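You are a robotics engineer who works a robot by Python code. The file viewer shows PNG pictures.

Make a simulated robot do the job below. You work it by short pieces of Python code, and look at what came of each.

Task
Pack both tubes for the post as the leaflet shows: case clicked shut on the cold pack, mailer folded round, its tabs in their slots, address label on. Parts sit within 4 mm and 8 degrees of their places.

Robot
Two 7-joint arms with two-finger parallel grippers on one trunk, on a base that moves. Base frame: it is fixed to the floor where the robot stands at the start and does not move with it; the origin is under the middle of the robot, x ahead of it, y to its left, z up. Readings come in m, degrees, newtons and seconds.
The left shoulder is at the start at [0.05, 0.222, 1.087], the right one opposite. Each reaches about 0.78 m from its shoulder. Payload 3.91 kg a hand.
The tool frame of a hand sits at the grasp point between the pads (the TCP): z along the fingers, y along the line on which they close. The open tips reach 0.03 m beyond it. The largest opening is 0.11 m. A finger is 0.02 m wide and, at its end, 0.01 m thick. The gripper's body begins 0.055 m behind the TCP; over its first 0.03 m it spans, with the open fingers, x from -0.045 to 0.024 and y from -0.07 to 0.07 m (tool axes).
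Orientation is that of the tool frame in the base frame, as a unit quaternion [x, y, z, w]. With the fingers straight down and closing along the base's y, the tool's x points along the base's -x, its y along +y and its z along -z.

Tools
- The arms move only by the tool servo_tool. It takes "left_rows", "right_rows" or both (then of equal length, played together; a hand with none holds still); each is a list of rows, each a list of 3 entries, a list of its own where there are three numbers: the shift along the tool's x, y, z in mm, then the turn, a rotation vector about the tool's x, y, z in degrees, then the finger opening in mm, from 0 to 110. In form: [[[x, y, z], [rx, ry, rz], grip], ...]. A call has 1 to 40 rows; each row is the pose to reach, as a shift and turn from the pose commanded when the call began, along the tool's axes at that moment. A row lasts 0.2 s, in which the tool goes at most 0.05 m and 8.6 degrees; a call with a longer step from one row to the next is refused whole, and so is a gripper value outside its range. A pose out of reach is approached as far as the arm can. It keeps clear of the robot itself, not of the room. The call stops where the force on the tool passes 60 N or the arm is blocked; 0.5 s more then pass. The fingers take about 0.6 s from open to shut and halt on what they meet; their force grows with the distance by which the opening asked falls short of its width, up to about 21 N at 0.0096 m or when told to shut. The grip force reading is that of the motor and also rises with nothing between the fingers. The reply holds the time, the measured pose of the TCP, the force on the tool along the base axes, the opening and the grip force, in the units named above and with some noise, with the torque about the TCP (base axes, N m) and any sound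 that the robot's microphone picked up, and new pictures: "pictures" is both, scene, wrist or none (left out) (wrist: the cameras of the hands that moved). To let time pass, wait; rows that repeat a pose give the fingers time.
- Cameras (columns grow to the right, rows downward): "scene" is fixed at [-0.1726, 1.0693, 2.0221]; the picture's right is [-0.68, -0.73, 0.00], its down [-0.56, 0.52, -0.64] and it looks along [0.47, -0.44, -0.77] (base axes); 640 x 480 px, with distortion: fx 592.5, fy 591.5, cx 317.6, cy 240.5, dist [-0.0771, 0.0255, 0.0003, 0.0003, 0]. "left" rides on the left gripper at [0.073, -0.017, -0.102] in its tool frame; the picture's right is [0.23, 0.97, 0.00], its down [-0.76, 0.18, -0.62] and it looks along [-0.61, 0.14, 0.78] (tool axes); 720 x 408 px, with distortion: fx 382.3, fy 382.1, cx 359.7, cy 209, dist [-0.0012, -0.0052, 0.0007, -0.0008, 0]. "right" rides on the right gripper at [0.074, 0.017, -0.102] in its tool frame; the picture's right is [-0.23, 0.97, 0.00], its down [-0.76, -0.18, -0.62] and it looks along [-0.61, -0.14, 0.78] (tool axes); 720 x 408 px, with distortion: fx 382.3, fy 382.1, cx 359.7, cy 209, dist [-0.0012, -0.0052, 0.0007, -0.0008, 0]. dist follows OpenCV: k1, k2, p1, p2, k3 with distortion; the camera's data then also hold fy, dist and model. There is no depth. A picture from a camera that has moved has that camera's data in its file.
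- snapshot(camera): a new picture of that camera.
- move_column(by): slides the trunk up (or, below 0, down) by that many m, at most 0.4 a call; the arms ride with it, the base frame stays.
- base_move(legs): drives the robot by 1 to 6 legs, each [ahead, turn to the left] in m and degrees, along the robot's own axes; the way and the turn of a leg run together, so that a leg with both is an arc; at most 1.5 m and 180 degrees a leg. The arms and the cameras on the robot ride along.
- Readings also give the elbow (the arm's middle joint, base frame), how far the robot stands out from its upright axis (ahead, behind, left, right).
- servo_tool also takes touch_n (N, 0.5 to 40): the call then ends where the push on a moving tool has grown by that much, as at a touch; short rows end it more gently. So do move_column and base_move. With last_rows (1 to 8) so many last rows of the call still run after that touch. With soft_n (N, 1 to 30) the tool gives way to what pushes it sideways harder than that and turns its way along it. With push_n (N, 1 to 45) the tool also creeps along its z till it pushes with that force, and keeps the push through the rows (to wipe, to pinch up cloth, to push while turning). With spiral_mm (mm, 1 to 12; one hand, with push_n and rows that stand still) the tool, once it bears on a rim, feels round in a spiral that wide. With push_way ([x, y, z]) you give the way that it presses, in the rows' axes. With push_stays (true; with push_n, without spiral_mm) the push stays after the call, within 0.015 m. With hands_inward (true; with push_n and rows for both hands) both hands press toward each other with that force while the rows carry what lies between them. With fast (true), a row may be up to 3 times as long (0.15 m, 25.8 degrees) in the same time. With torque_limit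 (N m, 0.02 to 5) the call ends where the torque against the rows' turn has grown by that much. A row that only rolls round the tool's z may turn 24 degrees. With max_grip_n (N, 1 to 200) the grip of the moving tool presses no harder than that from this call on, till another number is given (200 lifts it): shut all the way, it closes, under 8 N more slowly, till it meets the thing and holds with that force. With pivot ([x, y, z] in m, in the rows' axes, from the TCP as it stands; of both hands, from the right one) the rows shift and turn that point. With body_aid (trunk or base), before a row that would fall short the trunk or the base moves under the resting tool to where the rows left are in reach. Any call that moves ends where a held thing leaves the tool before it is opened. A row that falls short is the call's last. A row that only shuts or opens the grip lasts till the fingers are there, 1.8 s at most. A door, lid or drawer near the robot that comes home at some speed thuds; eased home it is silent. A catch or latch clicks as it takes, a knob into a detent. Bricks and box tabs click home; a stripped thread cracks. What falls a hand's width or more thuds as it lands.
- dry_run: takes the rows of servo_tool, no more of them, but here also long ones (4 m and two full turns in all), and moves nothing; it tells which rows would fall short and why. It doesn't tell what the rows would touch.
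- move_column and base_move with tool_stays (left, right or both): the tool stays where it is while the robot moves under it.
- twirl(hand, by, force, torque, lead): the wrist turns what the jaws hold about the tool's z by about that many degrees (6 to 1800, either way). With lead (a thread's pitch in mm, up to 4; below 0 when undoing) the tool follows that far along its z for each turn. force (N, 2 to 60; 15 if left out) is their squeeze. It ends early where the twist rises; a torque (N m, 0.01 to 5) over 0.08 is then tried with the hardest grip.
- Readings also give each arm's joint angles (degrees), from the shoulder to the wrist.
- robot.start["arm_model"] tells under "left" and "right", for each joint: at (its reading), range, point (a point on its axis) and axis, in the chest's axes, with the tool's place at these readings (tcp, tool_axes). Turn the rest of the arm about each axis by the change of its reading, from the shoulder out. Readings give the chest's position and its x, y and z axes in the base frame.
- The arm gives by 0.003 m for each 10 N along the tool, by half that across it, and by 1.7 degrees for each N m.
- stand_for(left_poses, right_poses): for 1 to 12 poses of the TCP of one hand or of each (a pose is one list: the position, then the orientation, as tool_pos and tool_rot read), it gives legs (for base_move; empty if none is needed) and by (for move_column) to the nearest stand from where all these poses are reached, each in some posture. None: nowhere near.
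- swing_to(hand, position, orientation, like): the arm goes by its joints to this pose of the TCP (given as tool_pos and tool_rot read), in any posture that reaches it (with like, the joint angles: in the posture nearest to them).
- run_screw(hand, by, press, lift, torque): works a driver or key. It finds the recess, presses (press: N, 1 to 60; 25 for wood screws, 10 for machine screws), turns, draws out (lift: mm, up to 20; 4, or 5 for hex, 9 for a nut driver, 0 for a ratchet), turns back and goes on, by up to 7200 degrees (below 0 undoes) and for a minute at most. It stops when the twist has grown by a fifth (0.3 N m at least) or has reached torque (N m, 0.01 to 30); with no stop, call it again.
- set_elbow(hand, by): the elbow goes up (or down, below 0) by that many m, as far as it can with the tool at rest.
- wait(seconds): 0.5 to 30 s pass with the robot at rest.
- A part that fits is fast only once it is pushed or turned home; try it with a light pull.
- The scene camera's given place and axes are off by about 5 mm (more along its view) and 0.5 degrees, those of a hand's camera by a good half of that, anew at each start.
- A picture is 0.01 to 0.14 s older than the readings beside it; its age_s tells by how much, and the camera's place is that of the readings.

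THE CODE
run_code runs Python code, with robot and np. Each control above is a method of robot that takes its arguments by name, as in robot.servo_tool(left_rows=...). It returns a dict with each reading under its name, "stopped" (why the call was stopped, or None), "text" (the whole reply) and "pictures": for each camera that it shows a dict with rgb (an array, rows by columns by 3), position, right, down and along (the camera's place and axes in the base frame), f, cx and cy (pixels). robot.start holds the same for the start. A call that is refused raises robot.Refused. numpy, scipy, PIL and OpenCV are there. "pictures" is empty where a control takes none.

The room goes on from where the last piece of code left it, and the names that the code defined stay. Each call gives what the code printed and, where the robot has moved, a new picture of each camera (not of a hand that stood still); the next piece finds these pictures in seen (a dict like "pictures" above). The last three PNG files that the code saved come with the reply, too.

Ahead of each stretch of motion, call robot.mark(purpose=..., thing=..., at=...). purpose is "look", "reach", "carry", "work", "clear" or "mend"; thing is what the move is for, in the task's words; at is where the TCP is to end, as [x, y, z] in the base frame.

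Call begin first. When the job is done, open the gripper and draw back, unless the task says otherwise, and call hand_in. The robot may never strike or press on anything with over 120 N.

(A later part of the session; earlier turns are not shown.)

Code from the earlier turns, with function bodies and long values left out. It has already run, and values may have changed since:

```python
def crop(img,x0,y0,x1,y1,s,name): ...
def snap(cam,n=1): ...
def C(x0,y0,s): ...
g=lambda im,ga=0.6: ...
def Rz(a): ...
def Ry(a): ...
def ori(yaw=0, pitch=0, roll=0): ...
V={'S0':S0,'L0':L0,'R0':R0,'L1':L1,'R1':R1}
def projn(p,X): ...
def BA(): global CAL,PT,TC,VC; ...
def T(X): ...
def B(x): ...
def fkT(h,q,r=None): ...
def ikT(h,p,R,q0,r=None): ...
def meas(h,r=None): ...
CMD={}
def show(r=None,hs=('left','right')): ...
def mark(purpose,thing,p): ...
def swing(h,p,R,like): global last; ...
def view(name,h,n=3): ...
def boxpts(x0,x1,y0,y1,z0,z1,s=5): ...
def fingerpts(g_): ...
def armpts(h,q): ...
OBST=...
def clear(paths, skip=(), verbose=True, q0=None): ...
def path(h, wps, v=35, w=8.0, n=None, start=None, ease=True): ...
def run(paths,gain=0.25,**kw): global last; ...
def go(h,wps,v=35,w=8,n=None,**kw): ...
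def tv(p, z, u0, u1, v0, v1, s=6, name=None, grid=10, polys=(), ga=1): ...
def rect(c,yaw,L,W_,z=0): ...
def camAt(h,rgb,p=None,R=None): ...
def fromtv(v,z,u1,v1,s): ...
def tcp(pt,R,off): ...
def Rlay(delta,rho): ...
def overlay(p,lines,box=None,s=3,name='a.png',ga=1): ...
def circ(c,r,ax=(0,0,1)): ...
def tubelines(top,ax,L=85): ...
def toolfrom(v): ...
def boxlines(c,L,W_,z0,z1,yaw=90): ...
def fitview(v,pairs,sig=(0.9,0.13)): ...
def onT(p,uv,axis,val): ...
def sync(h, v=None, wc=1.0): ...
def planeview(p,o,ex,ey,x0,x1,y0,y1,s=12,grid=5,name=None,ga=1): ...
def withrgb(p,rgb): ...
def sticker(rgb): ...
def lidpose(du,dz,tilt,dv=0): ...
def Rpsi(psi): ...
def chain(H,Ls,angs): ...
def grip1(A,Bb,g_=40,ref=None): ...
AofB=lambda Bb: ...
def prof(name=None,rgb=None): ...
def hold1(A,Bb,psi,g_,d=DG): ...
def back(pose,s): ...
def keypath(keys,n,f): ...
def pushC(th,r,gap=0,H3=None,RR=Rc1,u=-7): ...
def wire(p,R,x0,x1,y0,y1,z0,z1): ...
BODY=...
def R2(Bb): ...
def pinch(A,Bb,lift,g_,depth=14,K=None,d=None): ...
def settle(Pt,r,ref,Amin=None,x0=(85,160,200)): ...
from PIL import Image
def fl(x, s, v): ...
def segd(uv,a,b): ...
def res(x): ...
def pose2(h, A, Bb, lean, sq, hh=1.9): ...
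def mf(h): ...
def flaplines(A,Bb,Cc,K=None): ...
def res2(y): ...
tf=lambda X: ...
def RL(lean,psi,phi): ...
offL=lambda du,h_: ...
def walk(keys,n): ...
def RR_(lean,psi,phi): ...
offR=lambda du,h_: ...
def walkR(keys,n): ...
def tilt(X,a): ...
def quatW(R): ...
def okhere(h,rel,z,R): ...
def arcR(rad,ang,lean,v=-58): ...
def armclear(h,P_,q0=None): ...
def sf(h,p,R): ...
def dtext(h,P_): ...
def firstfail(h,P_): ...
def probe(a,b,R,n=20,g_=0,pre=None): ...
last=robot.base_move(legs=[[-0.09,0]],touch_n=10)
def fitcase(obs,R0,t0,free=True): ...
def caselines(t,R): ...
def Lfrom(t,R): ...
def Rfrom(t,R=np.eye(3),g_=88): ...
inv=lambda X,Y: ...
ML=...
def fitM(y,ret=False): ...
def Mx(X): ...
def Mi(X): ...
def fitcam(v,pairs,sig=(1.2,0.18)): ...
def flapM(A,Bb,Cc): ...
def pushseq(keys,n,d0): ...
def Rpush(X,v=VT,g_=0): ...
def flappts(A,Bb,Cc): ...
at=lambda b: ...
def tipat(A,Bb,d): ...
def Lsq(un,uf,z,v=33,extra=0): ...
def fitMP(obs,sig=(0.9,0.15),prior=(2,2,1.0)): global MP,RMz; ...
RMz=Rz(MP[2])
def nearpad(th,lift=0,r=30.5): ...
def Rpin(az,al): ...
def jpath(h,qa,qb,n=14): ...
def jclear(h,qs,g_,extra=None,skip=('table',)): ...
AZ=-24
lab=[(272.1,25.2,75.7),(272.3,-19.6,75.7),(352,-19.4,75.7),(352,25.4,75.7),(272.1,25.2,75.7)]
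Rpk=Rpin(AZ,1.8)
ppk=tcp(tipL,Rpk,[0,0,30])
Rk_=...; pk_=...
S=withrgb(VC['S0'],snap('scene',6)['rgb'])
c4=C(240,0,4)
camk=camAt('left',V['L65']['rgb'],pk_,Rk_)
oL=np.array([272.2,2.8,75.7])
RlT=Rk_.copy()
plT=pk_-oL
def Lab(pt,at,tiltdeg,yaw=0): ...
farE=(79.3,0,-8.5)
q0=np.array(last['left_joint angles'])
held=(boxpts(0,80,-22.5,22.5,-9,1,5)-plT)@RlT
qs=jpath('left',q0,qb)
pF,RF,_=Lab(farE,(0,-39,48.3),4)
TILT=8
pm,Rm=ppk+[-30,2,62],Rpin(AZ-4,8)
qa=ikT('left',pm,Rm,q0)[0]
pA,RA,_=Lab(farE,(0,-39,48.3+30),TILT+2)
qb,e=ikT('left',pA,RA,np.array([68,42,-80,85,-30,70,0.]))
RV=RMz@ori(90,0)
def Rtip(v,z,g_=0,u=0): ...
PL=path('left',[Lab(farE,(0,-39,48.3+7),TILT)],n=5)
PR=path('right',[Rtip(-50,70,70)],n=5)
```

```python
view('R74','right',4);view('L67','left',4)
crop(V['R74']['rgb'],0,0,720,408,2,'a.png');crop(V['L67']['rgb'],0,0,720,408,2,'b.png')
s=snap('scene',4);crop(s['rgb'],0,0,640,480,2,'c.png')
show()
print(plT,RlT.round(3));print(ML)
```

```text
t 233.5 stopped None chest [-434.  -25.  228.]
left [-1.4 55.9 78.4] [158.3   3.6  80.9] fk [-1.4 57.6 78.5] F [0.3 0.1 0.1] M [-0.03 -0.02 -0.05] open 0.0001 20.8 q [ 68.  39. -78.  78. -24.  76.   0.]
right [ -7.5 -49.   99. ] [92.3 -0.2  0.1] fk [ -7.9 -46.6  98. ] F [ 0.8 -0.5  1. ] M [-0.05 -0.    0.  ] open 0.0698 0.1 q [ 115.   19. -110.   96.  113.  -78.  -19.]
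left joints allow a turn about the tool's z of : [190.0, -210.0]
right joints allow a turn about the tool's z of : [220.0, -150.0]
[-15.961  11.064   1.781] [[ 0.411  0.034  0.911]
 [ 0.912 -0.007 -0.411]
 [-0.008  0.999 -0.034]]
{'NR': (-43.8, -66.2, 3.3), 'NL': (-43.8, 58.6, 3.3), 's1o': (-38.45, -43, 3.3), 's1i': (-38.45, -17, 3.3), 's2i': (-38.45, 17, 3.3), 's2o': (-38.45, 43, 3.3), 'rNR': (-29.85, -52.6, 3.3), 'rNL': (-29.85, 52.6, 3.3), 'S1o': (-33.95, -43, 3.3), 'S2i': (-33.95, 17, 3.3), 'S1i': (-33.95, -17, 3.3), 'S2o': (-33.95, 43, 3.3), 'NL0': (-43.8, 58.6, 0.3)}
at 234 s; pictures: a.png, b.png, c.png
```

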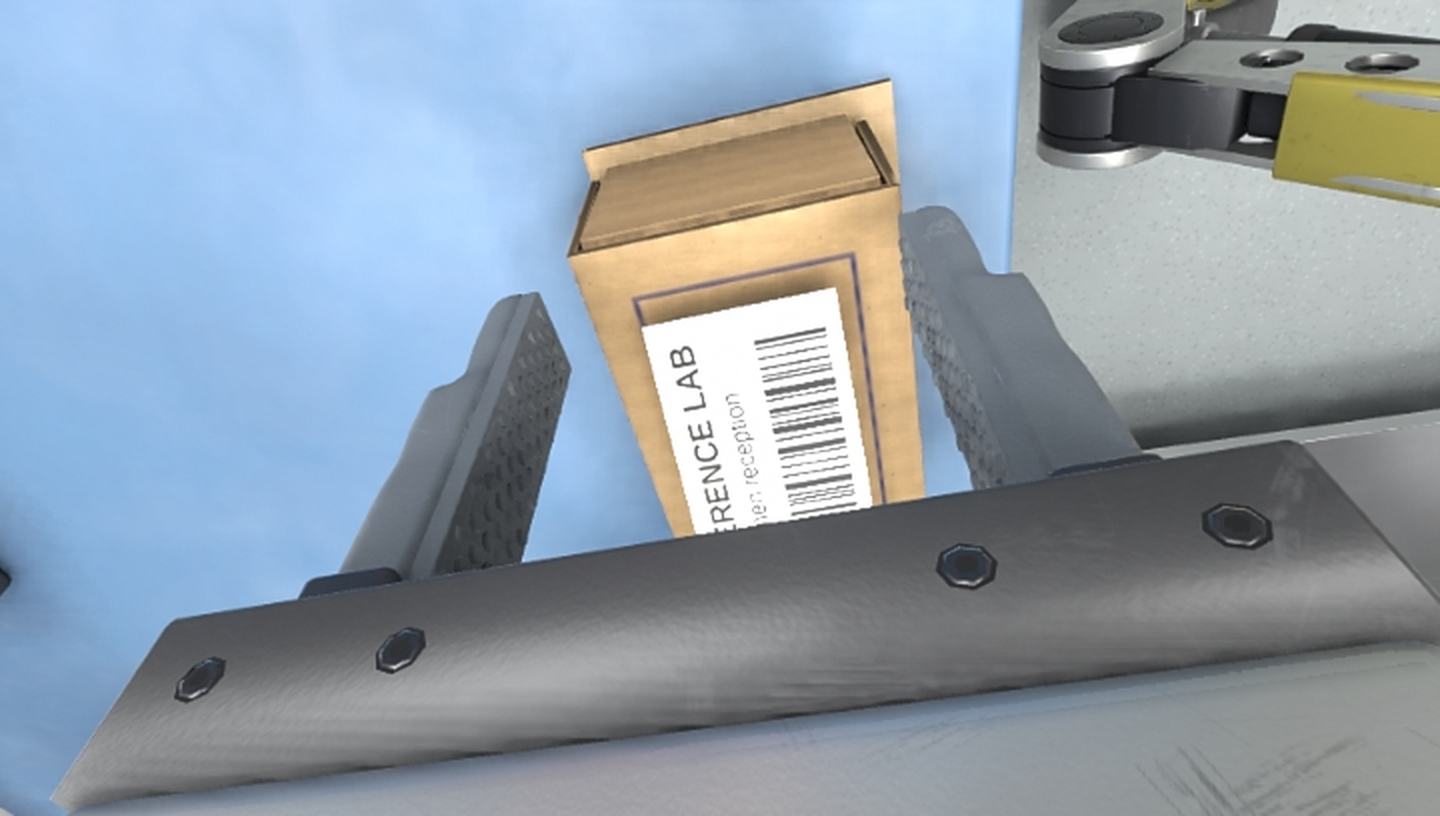

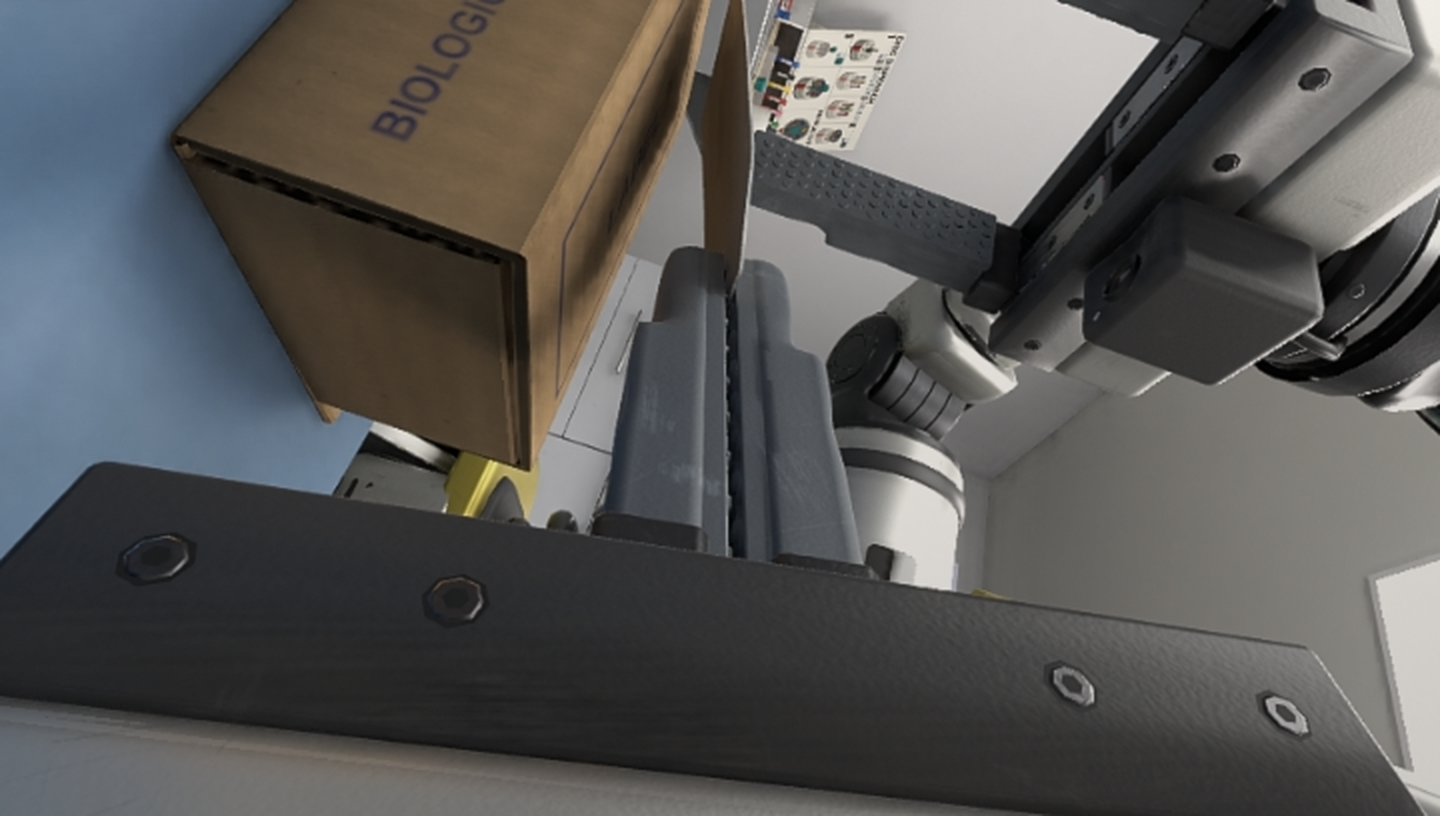

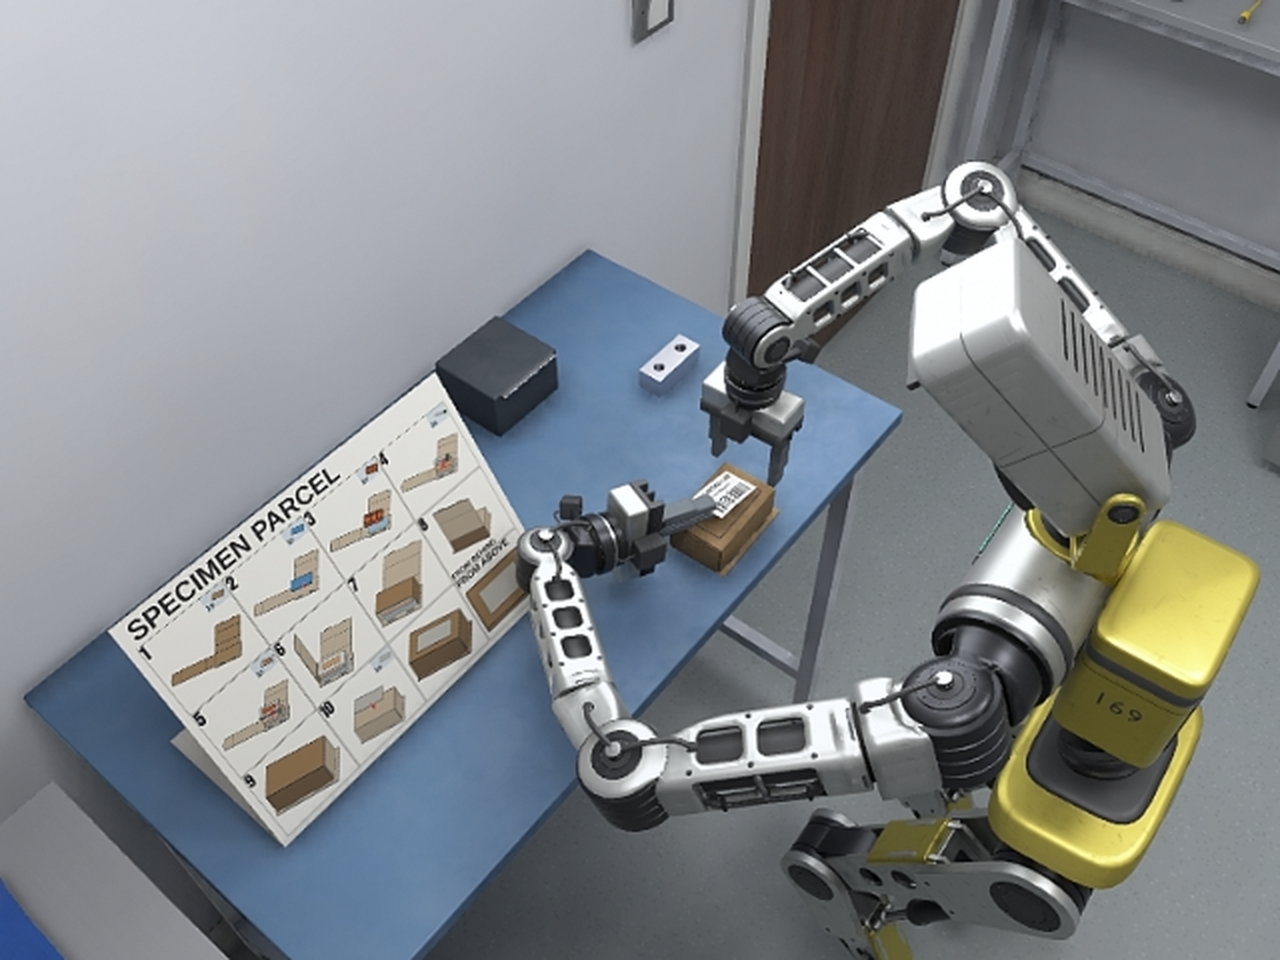

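```python
crop(V['R74']['rgb'],270,25,470,280,5,'a.png')
crop(g(V['L67']['rgb'],0.7),70,0,400,245,4,'b.png')
```

```text
at 234 s; pictures: a.png, b.png
```

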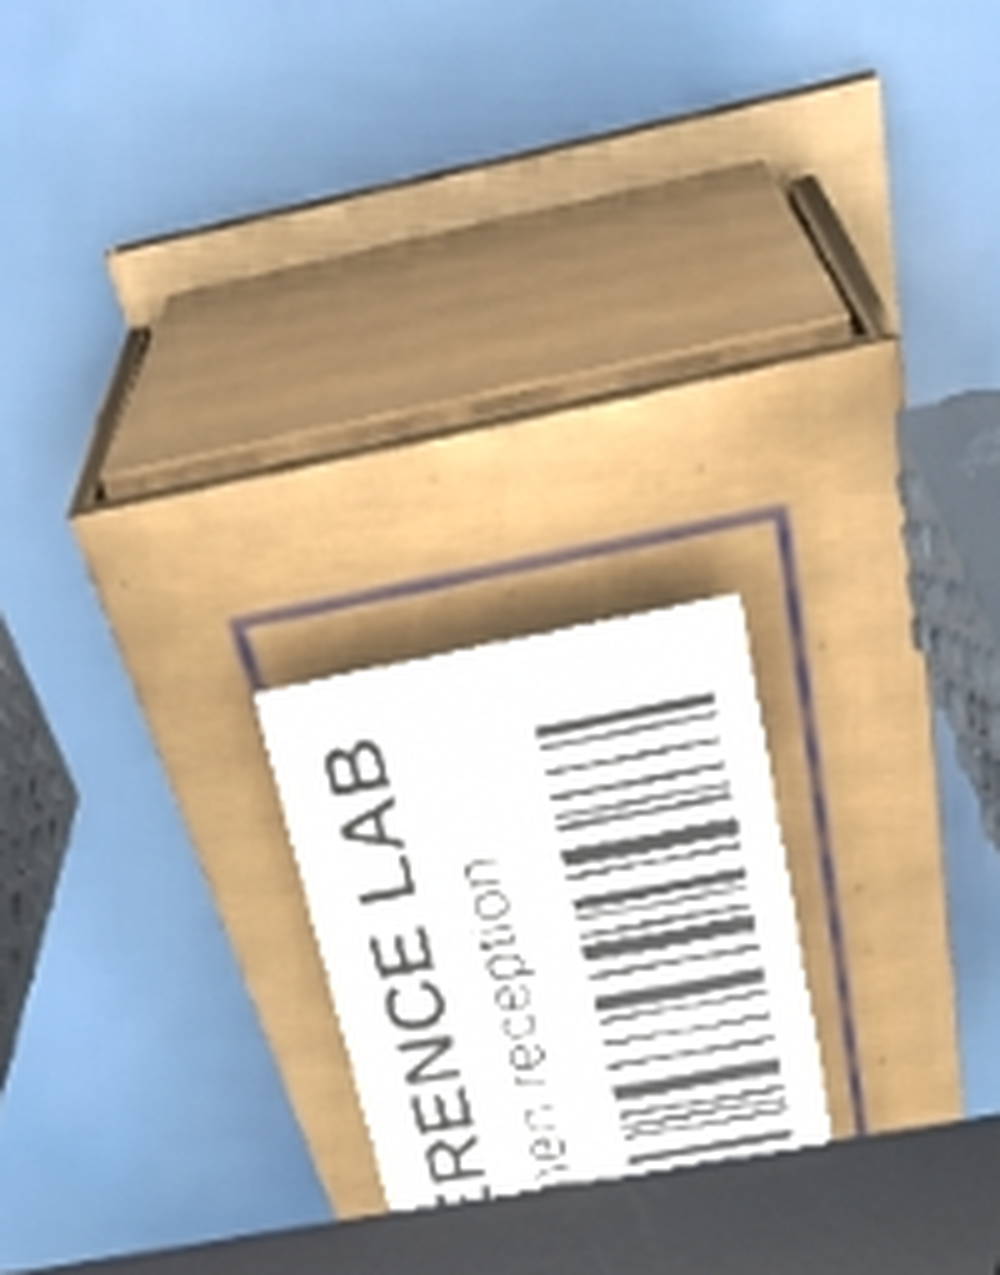

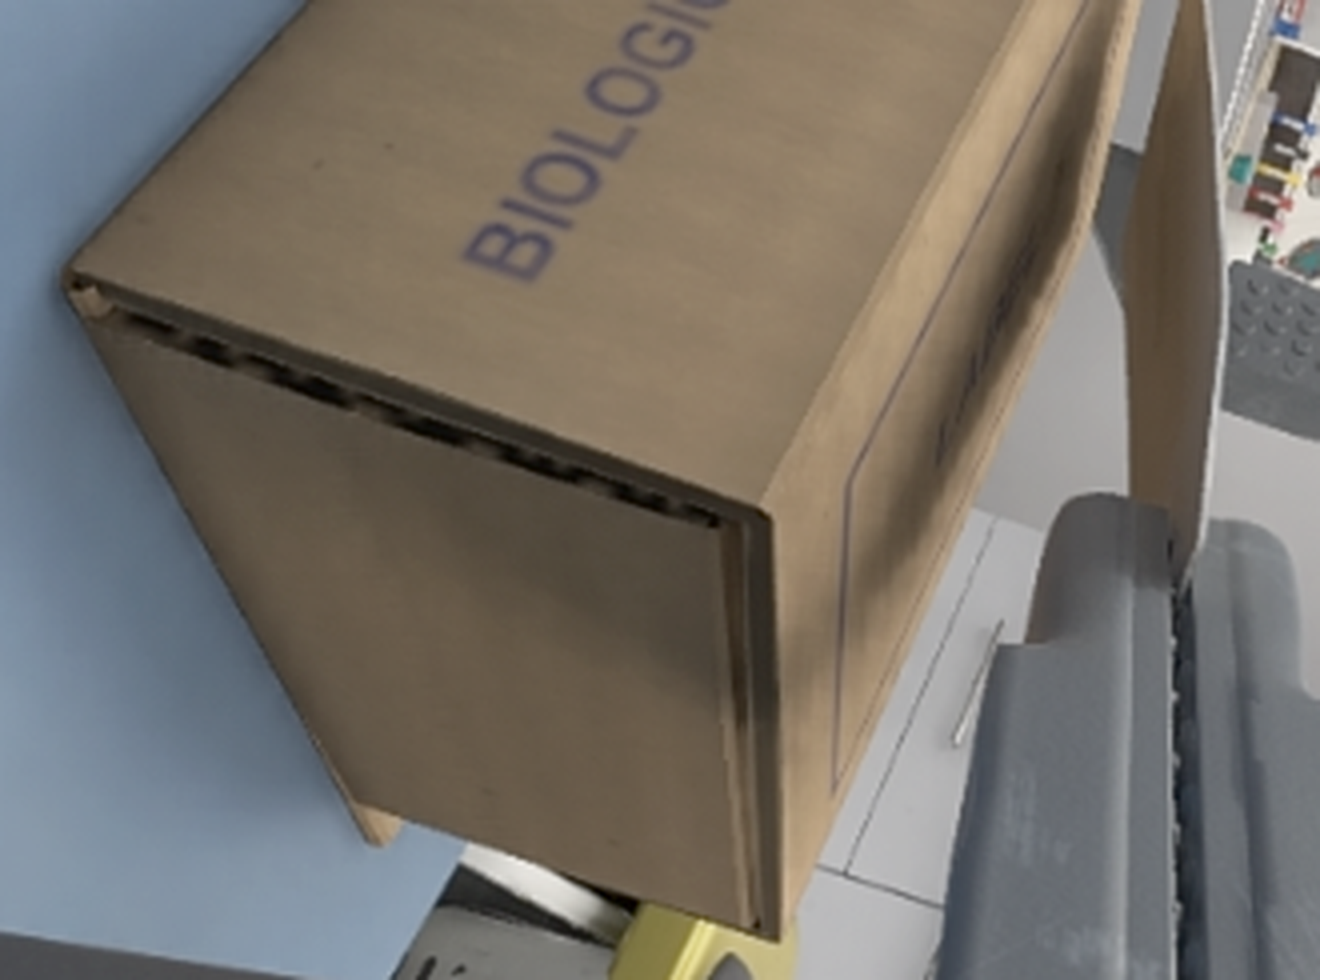

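```python
c=C(270,25,5)
for z in (48.3,):
    for uv in [(236,625),(783,512),(72,517),(900,341)]:print(Mi(onT(VC['R74'],c(*uv),2,z)).round(1))
for uv in [(107,256),(878,78)]:print(Mi(onT(VC['R74'],c(*uv),2,3.3)).round(1))
fitcam('R74',[((25.7,-42.5,48.3),c(236,625)),((-25.7,-42.5,48.3),c(783,512)),((36,-58.1,48.3),c(72,517)),((-36,-58.1,48.3),c(900,341)),('NR',c(878,78))])
for uv in [(236,625),(783,512),(72,517),(900,341),(861,1130),(963,1115),(337,1220)]:print(Mi(onT(VC['R74'],c(*uv),2,48.3)).round(1))
for z in (52,54,56,58):
    a=Mi(onT(VC['R74'],c(255,692),2,z));b=Mi(onT(VC['R74'],c(741,594),2,z));print(z,a.round(1),b.round(1),np.linalg.norm(a-b).round(2),((a+b)/2).round(1))
for z in (62,64,66,68):
    a=Mi(onT(VC['R74'],c(388,1208),2,z));b=Mi(onT(VC['R74'],c(829,1140),2,z));print(z,a.round(1),b.round(1),(a[0]-b[0]).round(2),((a+b)/2).round(1))
cl=C(70,0,4)
for uv,X in [((772,512),(36,58.1,48.3)),((780,941),(-36,58.1,48.3)),((849,482),(25.7,42.5,48.3)),((835,792),(-25.7,42.5,48.3)),((62,280),(36,58.1,0.5)),((368,843),ML['NL0'])]:
    print(np.round(cl(*uv),1),projn(VC['L67'],B(Mx([X]))).round(1))
print(Mi(T(VC['R74']['position'])).round(1),Mi(T(VC['L67']['position'])).round(1))
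```

```text
[ 25.  -43.2  48.3]
[-26.3 -42.7  48.3]
[ 36.  -57.2  48.3]
[-38.  -56.2  48.3]
[ 36.3 -65.3   3.3]
[-44.9 -64.2   3.3]
R74 fit [ 1.03  0.12 -0.54 -0.13 -0.15  0.39] res [ 0.7  2.4  0.9  2.3  1.1 -1.3 -2.5 -1.5 -0.1 -1.9]
[ 25.6 -43.8  48.3]
[-25.4 -43.7  48.3]
[ 36.7 -57.6  48.3]
[-37.  -57.2  48.3]
[-24.8  35.4  48.3]
[-36.3  35.6  48.3]
[37.6 36.2 48.3]
52 [ 25.1 -38.5  52. ] [-20.5 -38.5  52. ] 45.55 [  2.3 -38.5  52. ]
54 [ 24.6 -39.6  54. ] [-20.4 -39.6  54. ] 44.96 [  2.1 -39.6  54. ]
56 [ 24.  -40.8  56. ] [-20.3 -40.7  56. ] 44.37 [  1.9 -40.8  56. ]
58 [ 23.5 -41.9  58. ] [-20.2 -41.9  58. ] 43.77 [  1.7 -41.9  58. ]
62 [27.2 21.5 62. ] [-20.4  22.   62. ] 47.63 [ 3.4 21.8 62. ]
64 [26.7 19.5 64. ] [-20.3  19.9  64. ] 46.96 [ 3.2 19.7 64. ]
66 [26.1 17.4 66. ] [-20.2  17.9  66. ] 46.3 [ 2.9 17.6 66. ]
68 [25.5 15.3 68. ] [-20.1  15.8  68. ] 45.63 [ 2.7 15.6 68. ]
[262.5 127.5] [[261.6 126.7]]
[264.5 234.8] [[266.4 232.8]]
[281.8 120. ] [[282.2 109.9]]
[278.2 197.5] [[279.9 191.1]]
[85.  69.5] [[80.7 64.5]]
[161.5 210.2] [[160.5 205.7]]
[ -13.9 -125.6  205.2] [118.7 116.8  74. ]
at 234 s; pictures: none, as the robot has not moved
```

```python
fitcam('L67',[((36.8,58.1,48.3),cl(772,512)),((-36.8,58.1,48.3),cl(780,941)),((36.8,58.1,0.5),cl(62,280)),('NL0',cl(368,843))])
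for uv,u in [((849,482),25.5),((835,792),-25.5),((772,512),36.8),((780,941),-36.8)]:print(Mi(onT(VC['L67'],cl(*uv),0,Mx((u,48,0))[0])).round(1))
def rect(a,b,z):return Mx([(a,b,z),(-a,b,z),(-a,-b,z),(a,-b,z),(a,b,z)])
overlay(VC['L67'],[rect(36.8,58.1,48.3),rect(25.5,44.4,48.3),rect(36.8,58.1,0.3)],(70,0,400,245),4,'a.png',0.7)
sc=withrgb(VC['S0'],s['rgb'])
overlay(sc,[rect(36.8,58.1,48.3),rect(25.5,44.4,48.3)],(325,220,400,295),12,'b.png',0.8)
crop(s['rgb'],195,270,275,345,12,'c.png')
```

```text
L67 fit [ 2.07  2.06  0.05 -0.28 -0.08  0.45] res [-0.6  1.4  1.6  0.6 -0.4 -0.7  0.1 -1.7]
[25.3 44.3 49. ]
[-25.7  44.5  48.6]
[37.2 57.9 48.4]
[-36.3  58.3  47.6]
at 234 s; pictures: a.png, b.png, c.png
```

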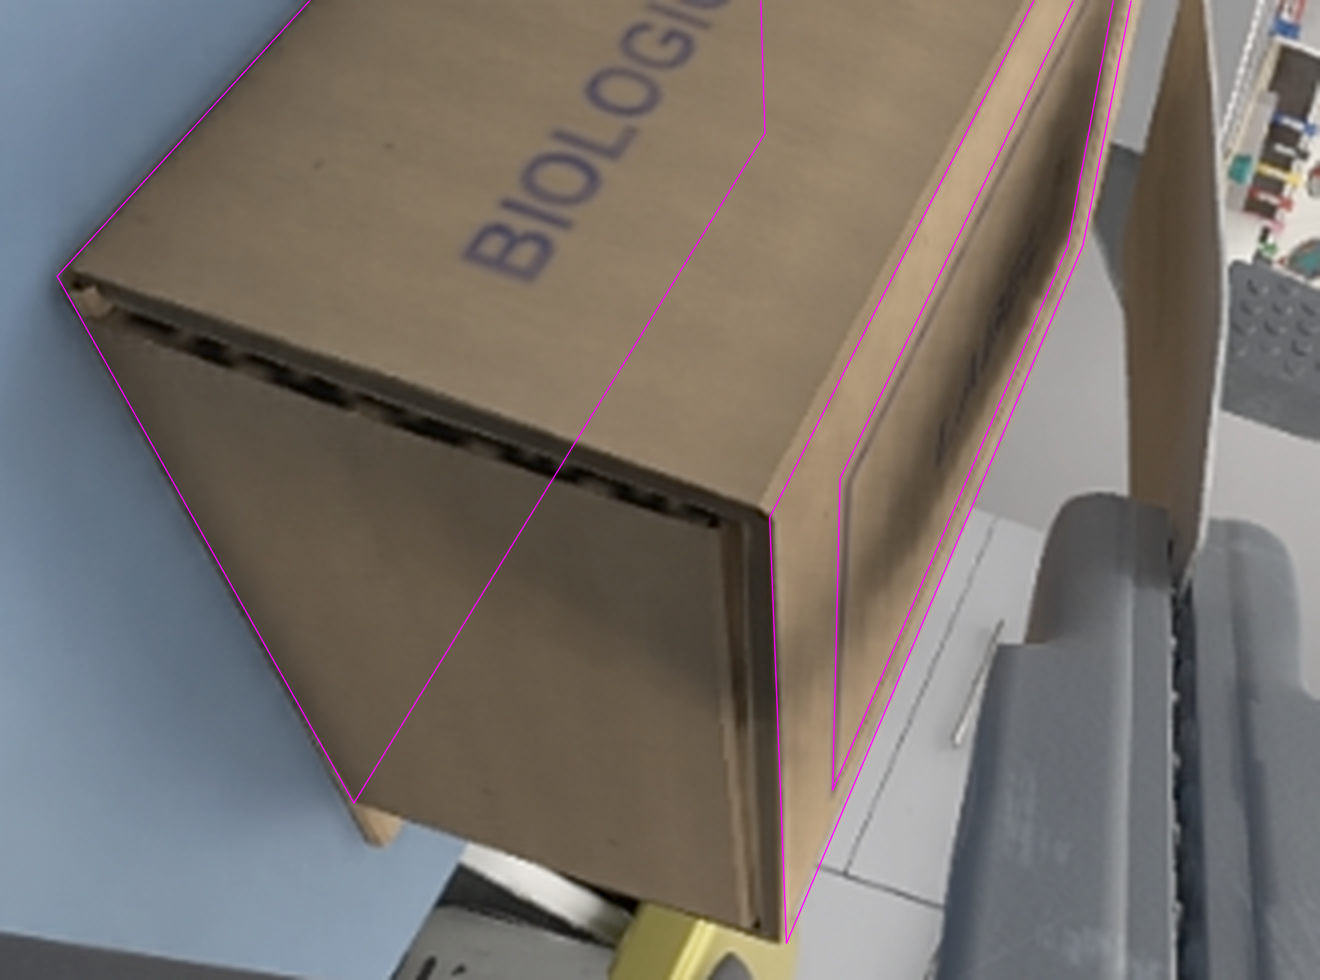

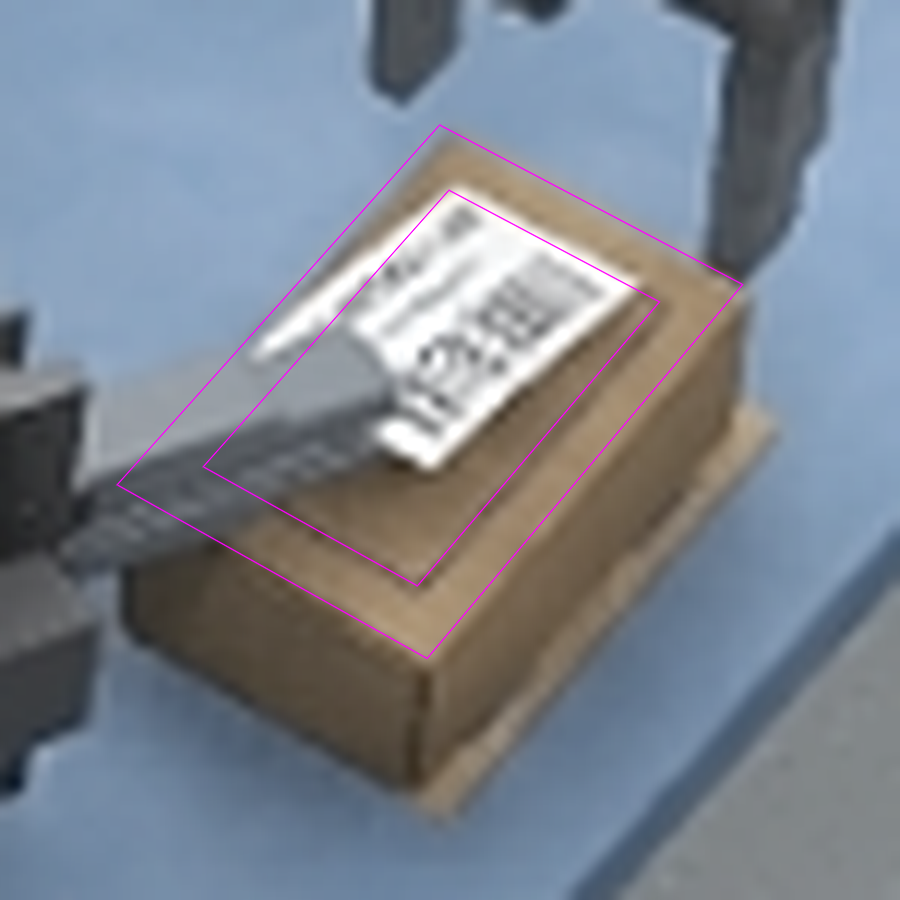

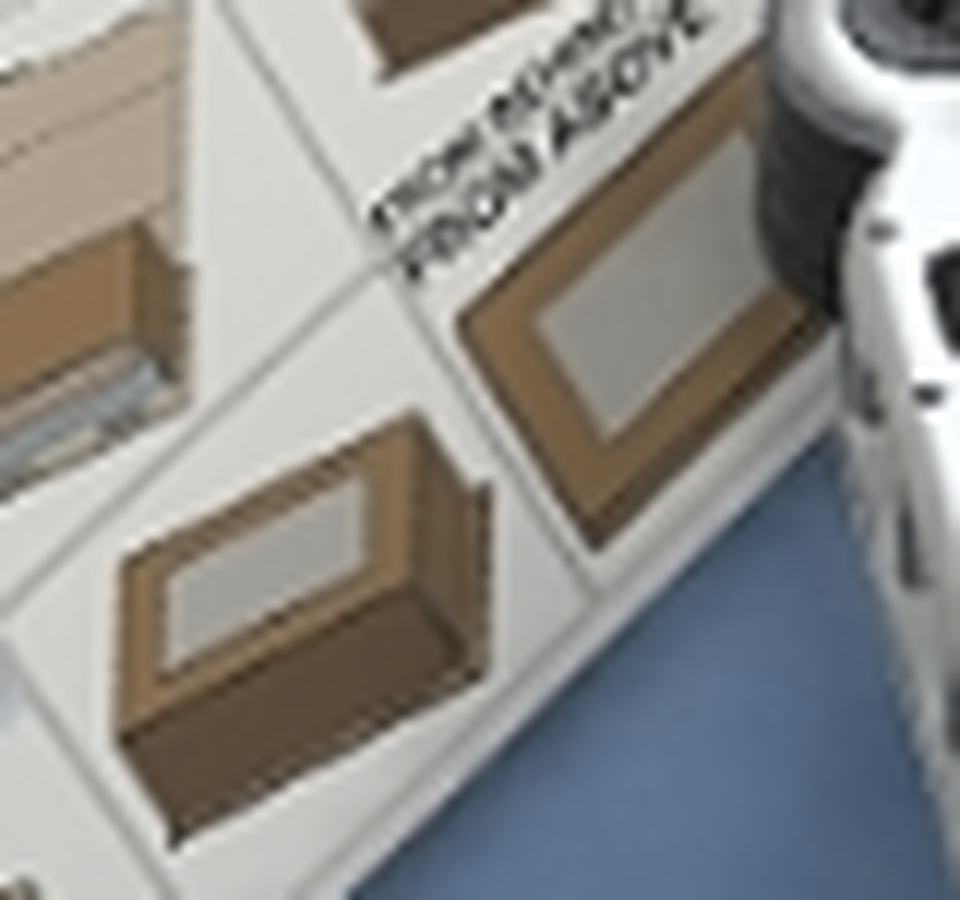

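```python
P1=Lab(farE,(-2.2,-39.3,50.8),8)
mark('carry','address label',P1[0])
pl=path('left',[Lab(farE,(-1.8,-39.3,53.5),8),P1],n=3)
clear({'left':pl},skip=('table',))
run({'left':pl},gain=0)
view('R75','right',4);view('L68','left',4)
crop(V['R75']['rgb'],270,25,470,280,5,'a.png')
crop(g(V['L68']['rgb'],0.7),70,0,400,245,4,'b.png')
```

```text
{'l -ikerr': (-0.0, 2), 'l fing/stack': (10.4, 2), 'l body/table': (28.9, 2), 'l body/leaflet': (37.9, 2), 'l body/stack': (41.4, 2), 'l arm/leaflet': (24.0, 2)} {'left': [68.0, 40.0, -78.0, 79.0, -24.0, 75.0, 0.0]}
left meas-cmd [ 1.3 -0.9 -0.3] [-0.14  0.01 -0.02]
t 234.4 stopped None chest [-434.  -25.  228.]
left [-1.9 56.1 73.9] [158.5   3.7  80.9] fk [-3.3 57.8 73.3] F [ 0.5  0.8 -0.5] M [-0.04  0.02 -0.01] open 0.0001 20.8 q [ 68.  40. -78.  79. -24.  76.  -0.]
left joints allow a turn about the tool's z of : [190.0, -210.0]
at 234 s; pictures: scene, left, a.png, b.png
```

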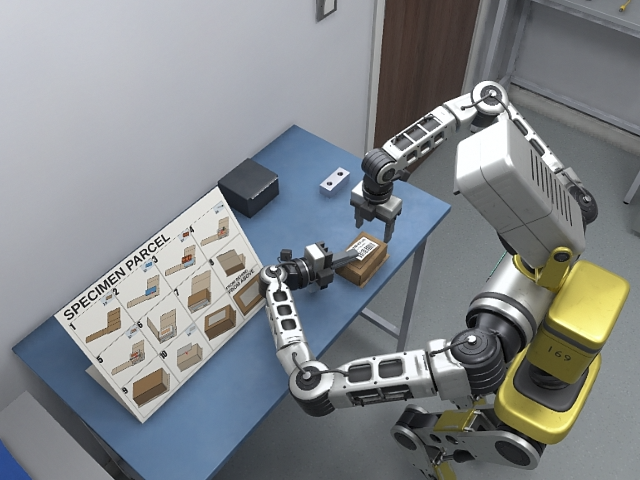

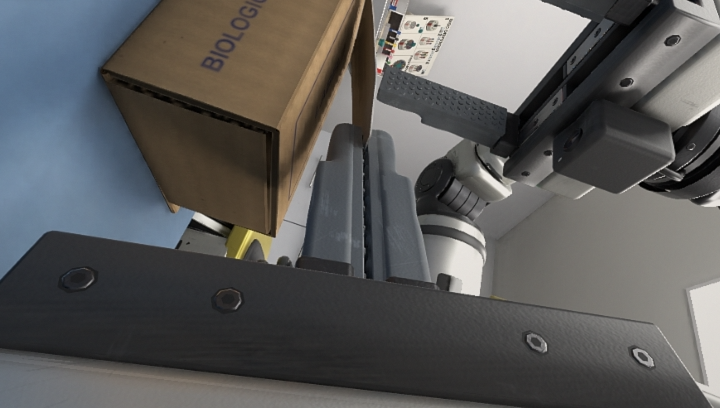

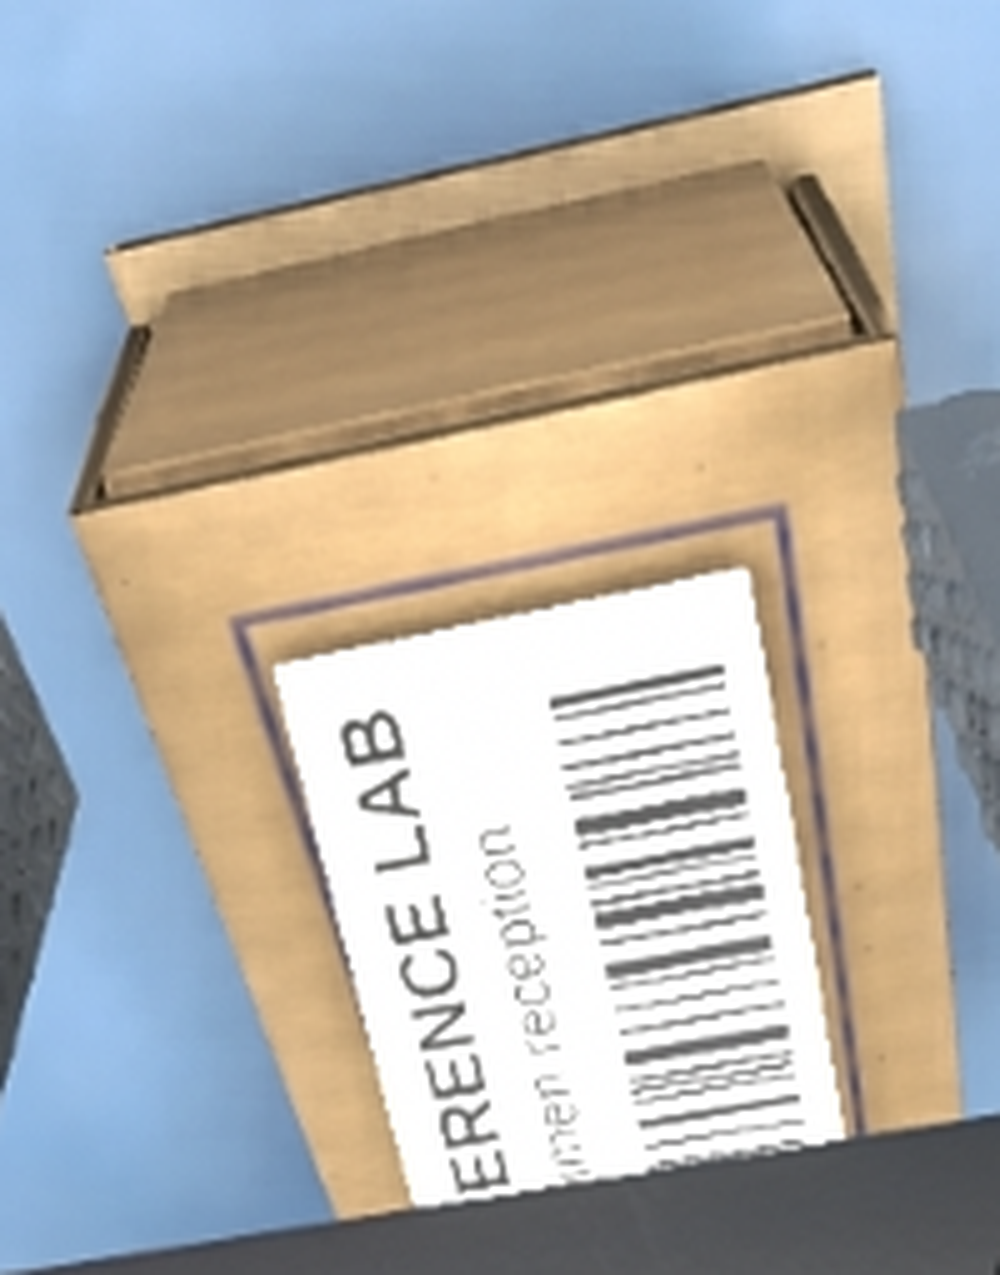

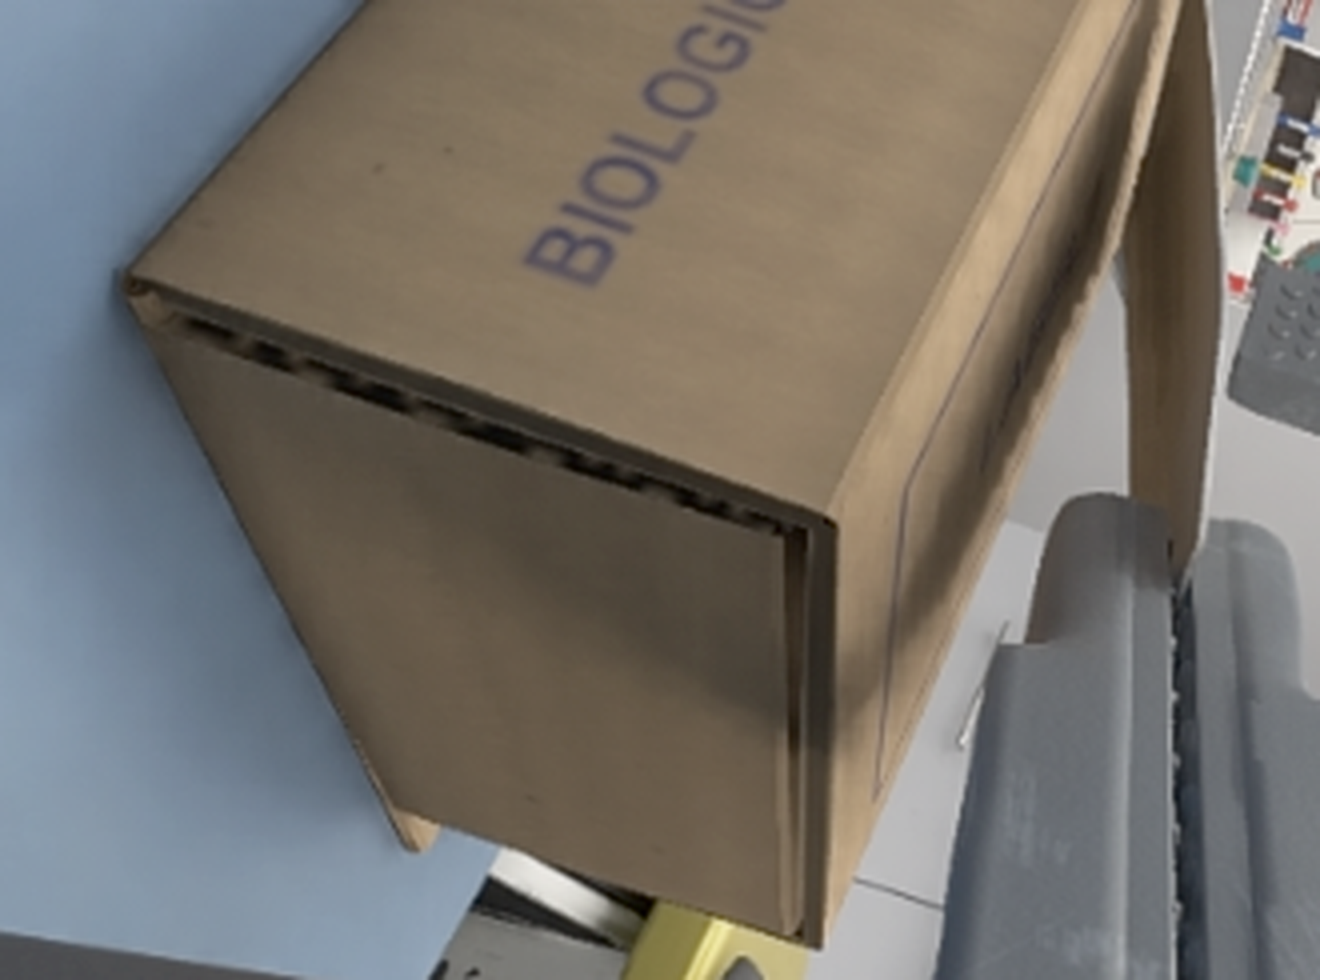

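```python
FP=[((25.5,-44.4,48.3),c(236,624)),((-25.5,-44.4,48.3),c(783,511)),((36.8,-58.1,48.3),c(73,516)),((-36.8,-58.1,48.3),c(899,341)),('NR',c(878,78))]
fitcam('R75',FP)
for uv in [(236,624),(783,511),(73,516),(899,341),(861,1130),(963,1115),(337,1220)]:print(Mi(onT(VC['R75'],c(*uv),2,48.3)).round(1))
for z in (48.5,49.5,50.5,51.5):
    a=Mi(onT(VC['R75'],c(274,664),2,z));b=Mi(onT(VC['R75'],c(750,567),2,z));print(z,a.round(1),b.round(1),np.linalg.norm(a-b).round(2),((a+b)/2).round(1))
for z in (62,64,66,68):
    a=Mi(onT(VC['R75'],c(413,1205),2,z));b=Mi(onT(VC['R75'],c(845,1138),2,z));print(z,a.round(1),b.round(1),(a[0]-b[0]).round(2),((a+b)/2).round(1))
print(Mi(toolfrom('R75')[0]),Mi(CMD['right'][0]))
for v_ in (-30,-10,0):clear({'right':[Rtip(v_,48.3,0)]},skip=('table',))
```

```text
R75 fit [ 0.92 -0.68 -0.34 -0.12 -0.17  0.25] res [ 0.5  0.2  0.   0.  -0.   0.7 -0.5 -0.4 -0.1 -0.6]
[ 25.7 -44.5  48.3]
[-25.5 -44.4  48.3]
[ 36.7 -58.4  48.3]
[-37.  -57.9  48.3]
[-24.7  35.1  48.3]
[-36.2  35.4  48.3]
[37.9 35.9 48.3]
48.5 [ 23.4 -39.7  48.5] [-21.8 -39.6  48.5] 45.26 [  0.8 -39.7  48.5]
49.5 [ 23.2 -40.3  49.5] [-21.8 -40.2  49.5] 44.97 [  0.7 -40.2  49.5]
50.5 [ 22.9 -40.8  50.5] [-21.7 -40.7  50.5] 44.68 [  0.6 -40.8  50.5]
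51.5 [ 22.7 -41.4  51.5] [-21.7 -41.3  51.5] 44.39 [  0.5 -41.3  51.5]
62 [24.7 21.3 62. ] [-22.   21.8  62. ] 46.73 [ 1.4 21.6 62. ]
64 [24.2 19.3 64. ] [-21.9  19.7  64. ] 46.08 [ 1.2 19.5 64. ]
66 [23.6 17.2 66. ] [-21.8  17.6  66. ] 45.43 [ 0.9 17.4 66. ]
68 [23.1 15.1 68. ] [-21.7  15.6  68. ] 44.77 [ 0.7 15.4 68. ]
[  2.69  -51.871  98.668] [ -0. -50. 100.]
{'r -ikerr': (-0.0, 0), 'r fing/stack': (1.0, 0), 'hands': (40.9, 0)} {'right': [113.0, 15.0, -110.0, 94.0, 112.0, -75.0, -18.0]}
{'r -ikerr': (-0.0, 0), 'r fing/stack': (0.2, 0), 'hands': (20.9, 0)} {'right': [112.0, 12.0, -110.0, 91.0, 112.0, -75.0, -17.0]}
{'r -ikerr': (-0.1, 0), 'r fing/stack': (1.0, 0), 'hands': (10.9, 0)} {'right': [112.0, 10.0, -109.0, 90.0, 112.0, -76.0, -17.0]}
at 234 s; pictures: none, as the robot has not moved
```

```python
RO=np.array([-2.7,1.9,1.3])
def Rt_(v,z,g_=0,u=0):return Rtip(v+RO[1],z+RO[2],g_,u+RO[0])
pr=path('right',[Rt_(-31,61,2),Rt_(-29,55,0)],n=5,ease=False)+[Rt_(-29,z) for z in (52,49.5,47.5,46,46,46,46)]
La=lambda v_,z:Lab(farE,(-2.7,v_,z),8)
pl=[La(-39.2,50.2),La(-39.2,49.6)]+[La(-39.2,49.6)]*3+[La(-39.3,49.4),La(-39.8,49.2)]+[La(-40.2,49.1)]*5
mark('work','address label',pr[-1][0])
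clear({'left':pl,'right':pr},skip=('table',))
run({'left':pl,'right':pr},gain=0);print(mf('left'),mf('right'))
view('R76','right',4);view('L69','left',4)
crop(V['R76']['rgb'],270,25,470,280,5,'a.png')
crop(g(V['L69']['rgb'],0.7),70,0,400,245,4,'b.png')
s=snap('scene',4);crop(s['rgb'],325,220,400,295,12,'c.png')
```

```text
{'l -ikerr': (-0.0, 11), 'l fing/stack': (8.6, 7), 'l body/table': (27.2, 11), 'l body/leaflet': (37.7, 1), 'l body/stack': (40.2, 11), 'l arm/leaflet': (23.7, 11), 'r -ikerr': (-0.1, 0), 'r fing/table': (49.8, 11), 'r fing/stack': (1.0, 7), 'hands': (37.1, 11)} {'left': [68.0, 39.0, -78.0, 79.0, -24.0, 75.0, -0.0], 'right': [113.0, 15.0, -110.0, 94.0, 111.0, -75.0, -17.0]}
left meas-cmd [-0.1 -0.1  0.1] [ 0.02 -0.04 -0.03]
right meas-cmd [-1.   0.9  1.9] [ 0.09  0.24 -0.25]
t 236.9 stopped None chest [-434.  -25.  227.]
left [-3.7 56.  72.6] [158.5   3.7  80.7] fk [-4.1 56.4 72.3] F [ 1.4 -0.  -0.5] M [0.04 0.04 0.06] open 0.0001 20.8 q [ 68.  40. -78.  79. -24.  75.  -0.]
right [-12.2 -23.2  79.2] [92.3  0.1  0.2] fk [-12.6 -22.1  78.5] F [-2.1  0.9  3.7] M [0.02 0.02 0.02] open 0.0001 16.6 q [ 113.   14. -110.   94.  112.  -75.  -17.]
left_mean force : [1.06, -0.88, -0.51]
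right_mean force : [-1.85, 0.81, 3.81]
left joints allow a turn about the tool's z of : [190.0, -210.0]
right joints allow a turn about the tool's z of : [210.0, -160.0]
[ 0.9 -1.  -0.5] [-1.7  1.1  3.8]
at 237 s; pictures: scene, right, a.png, b.png, c.png
```

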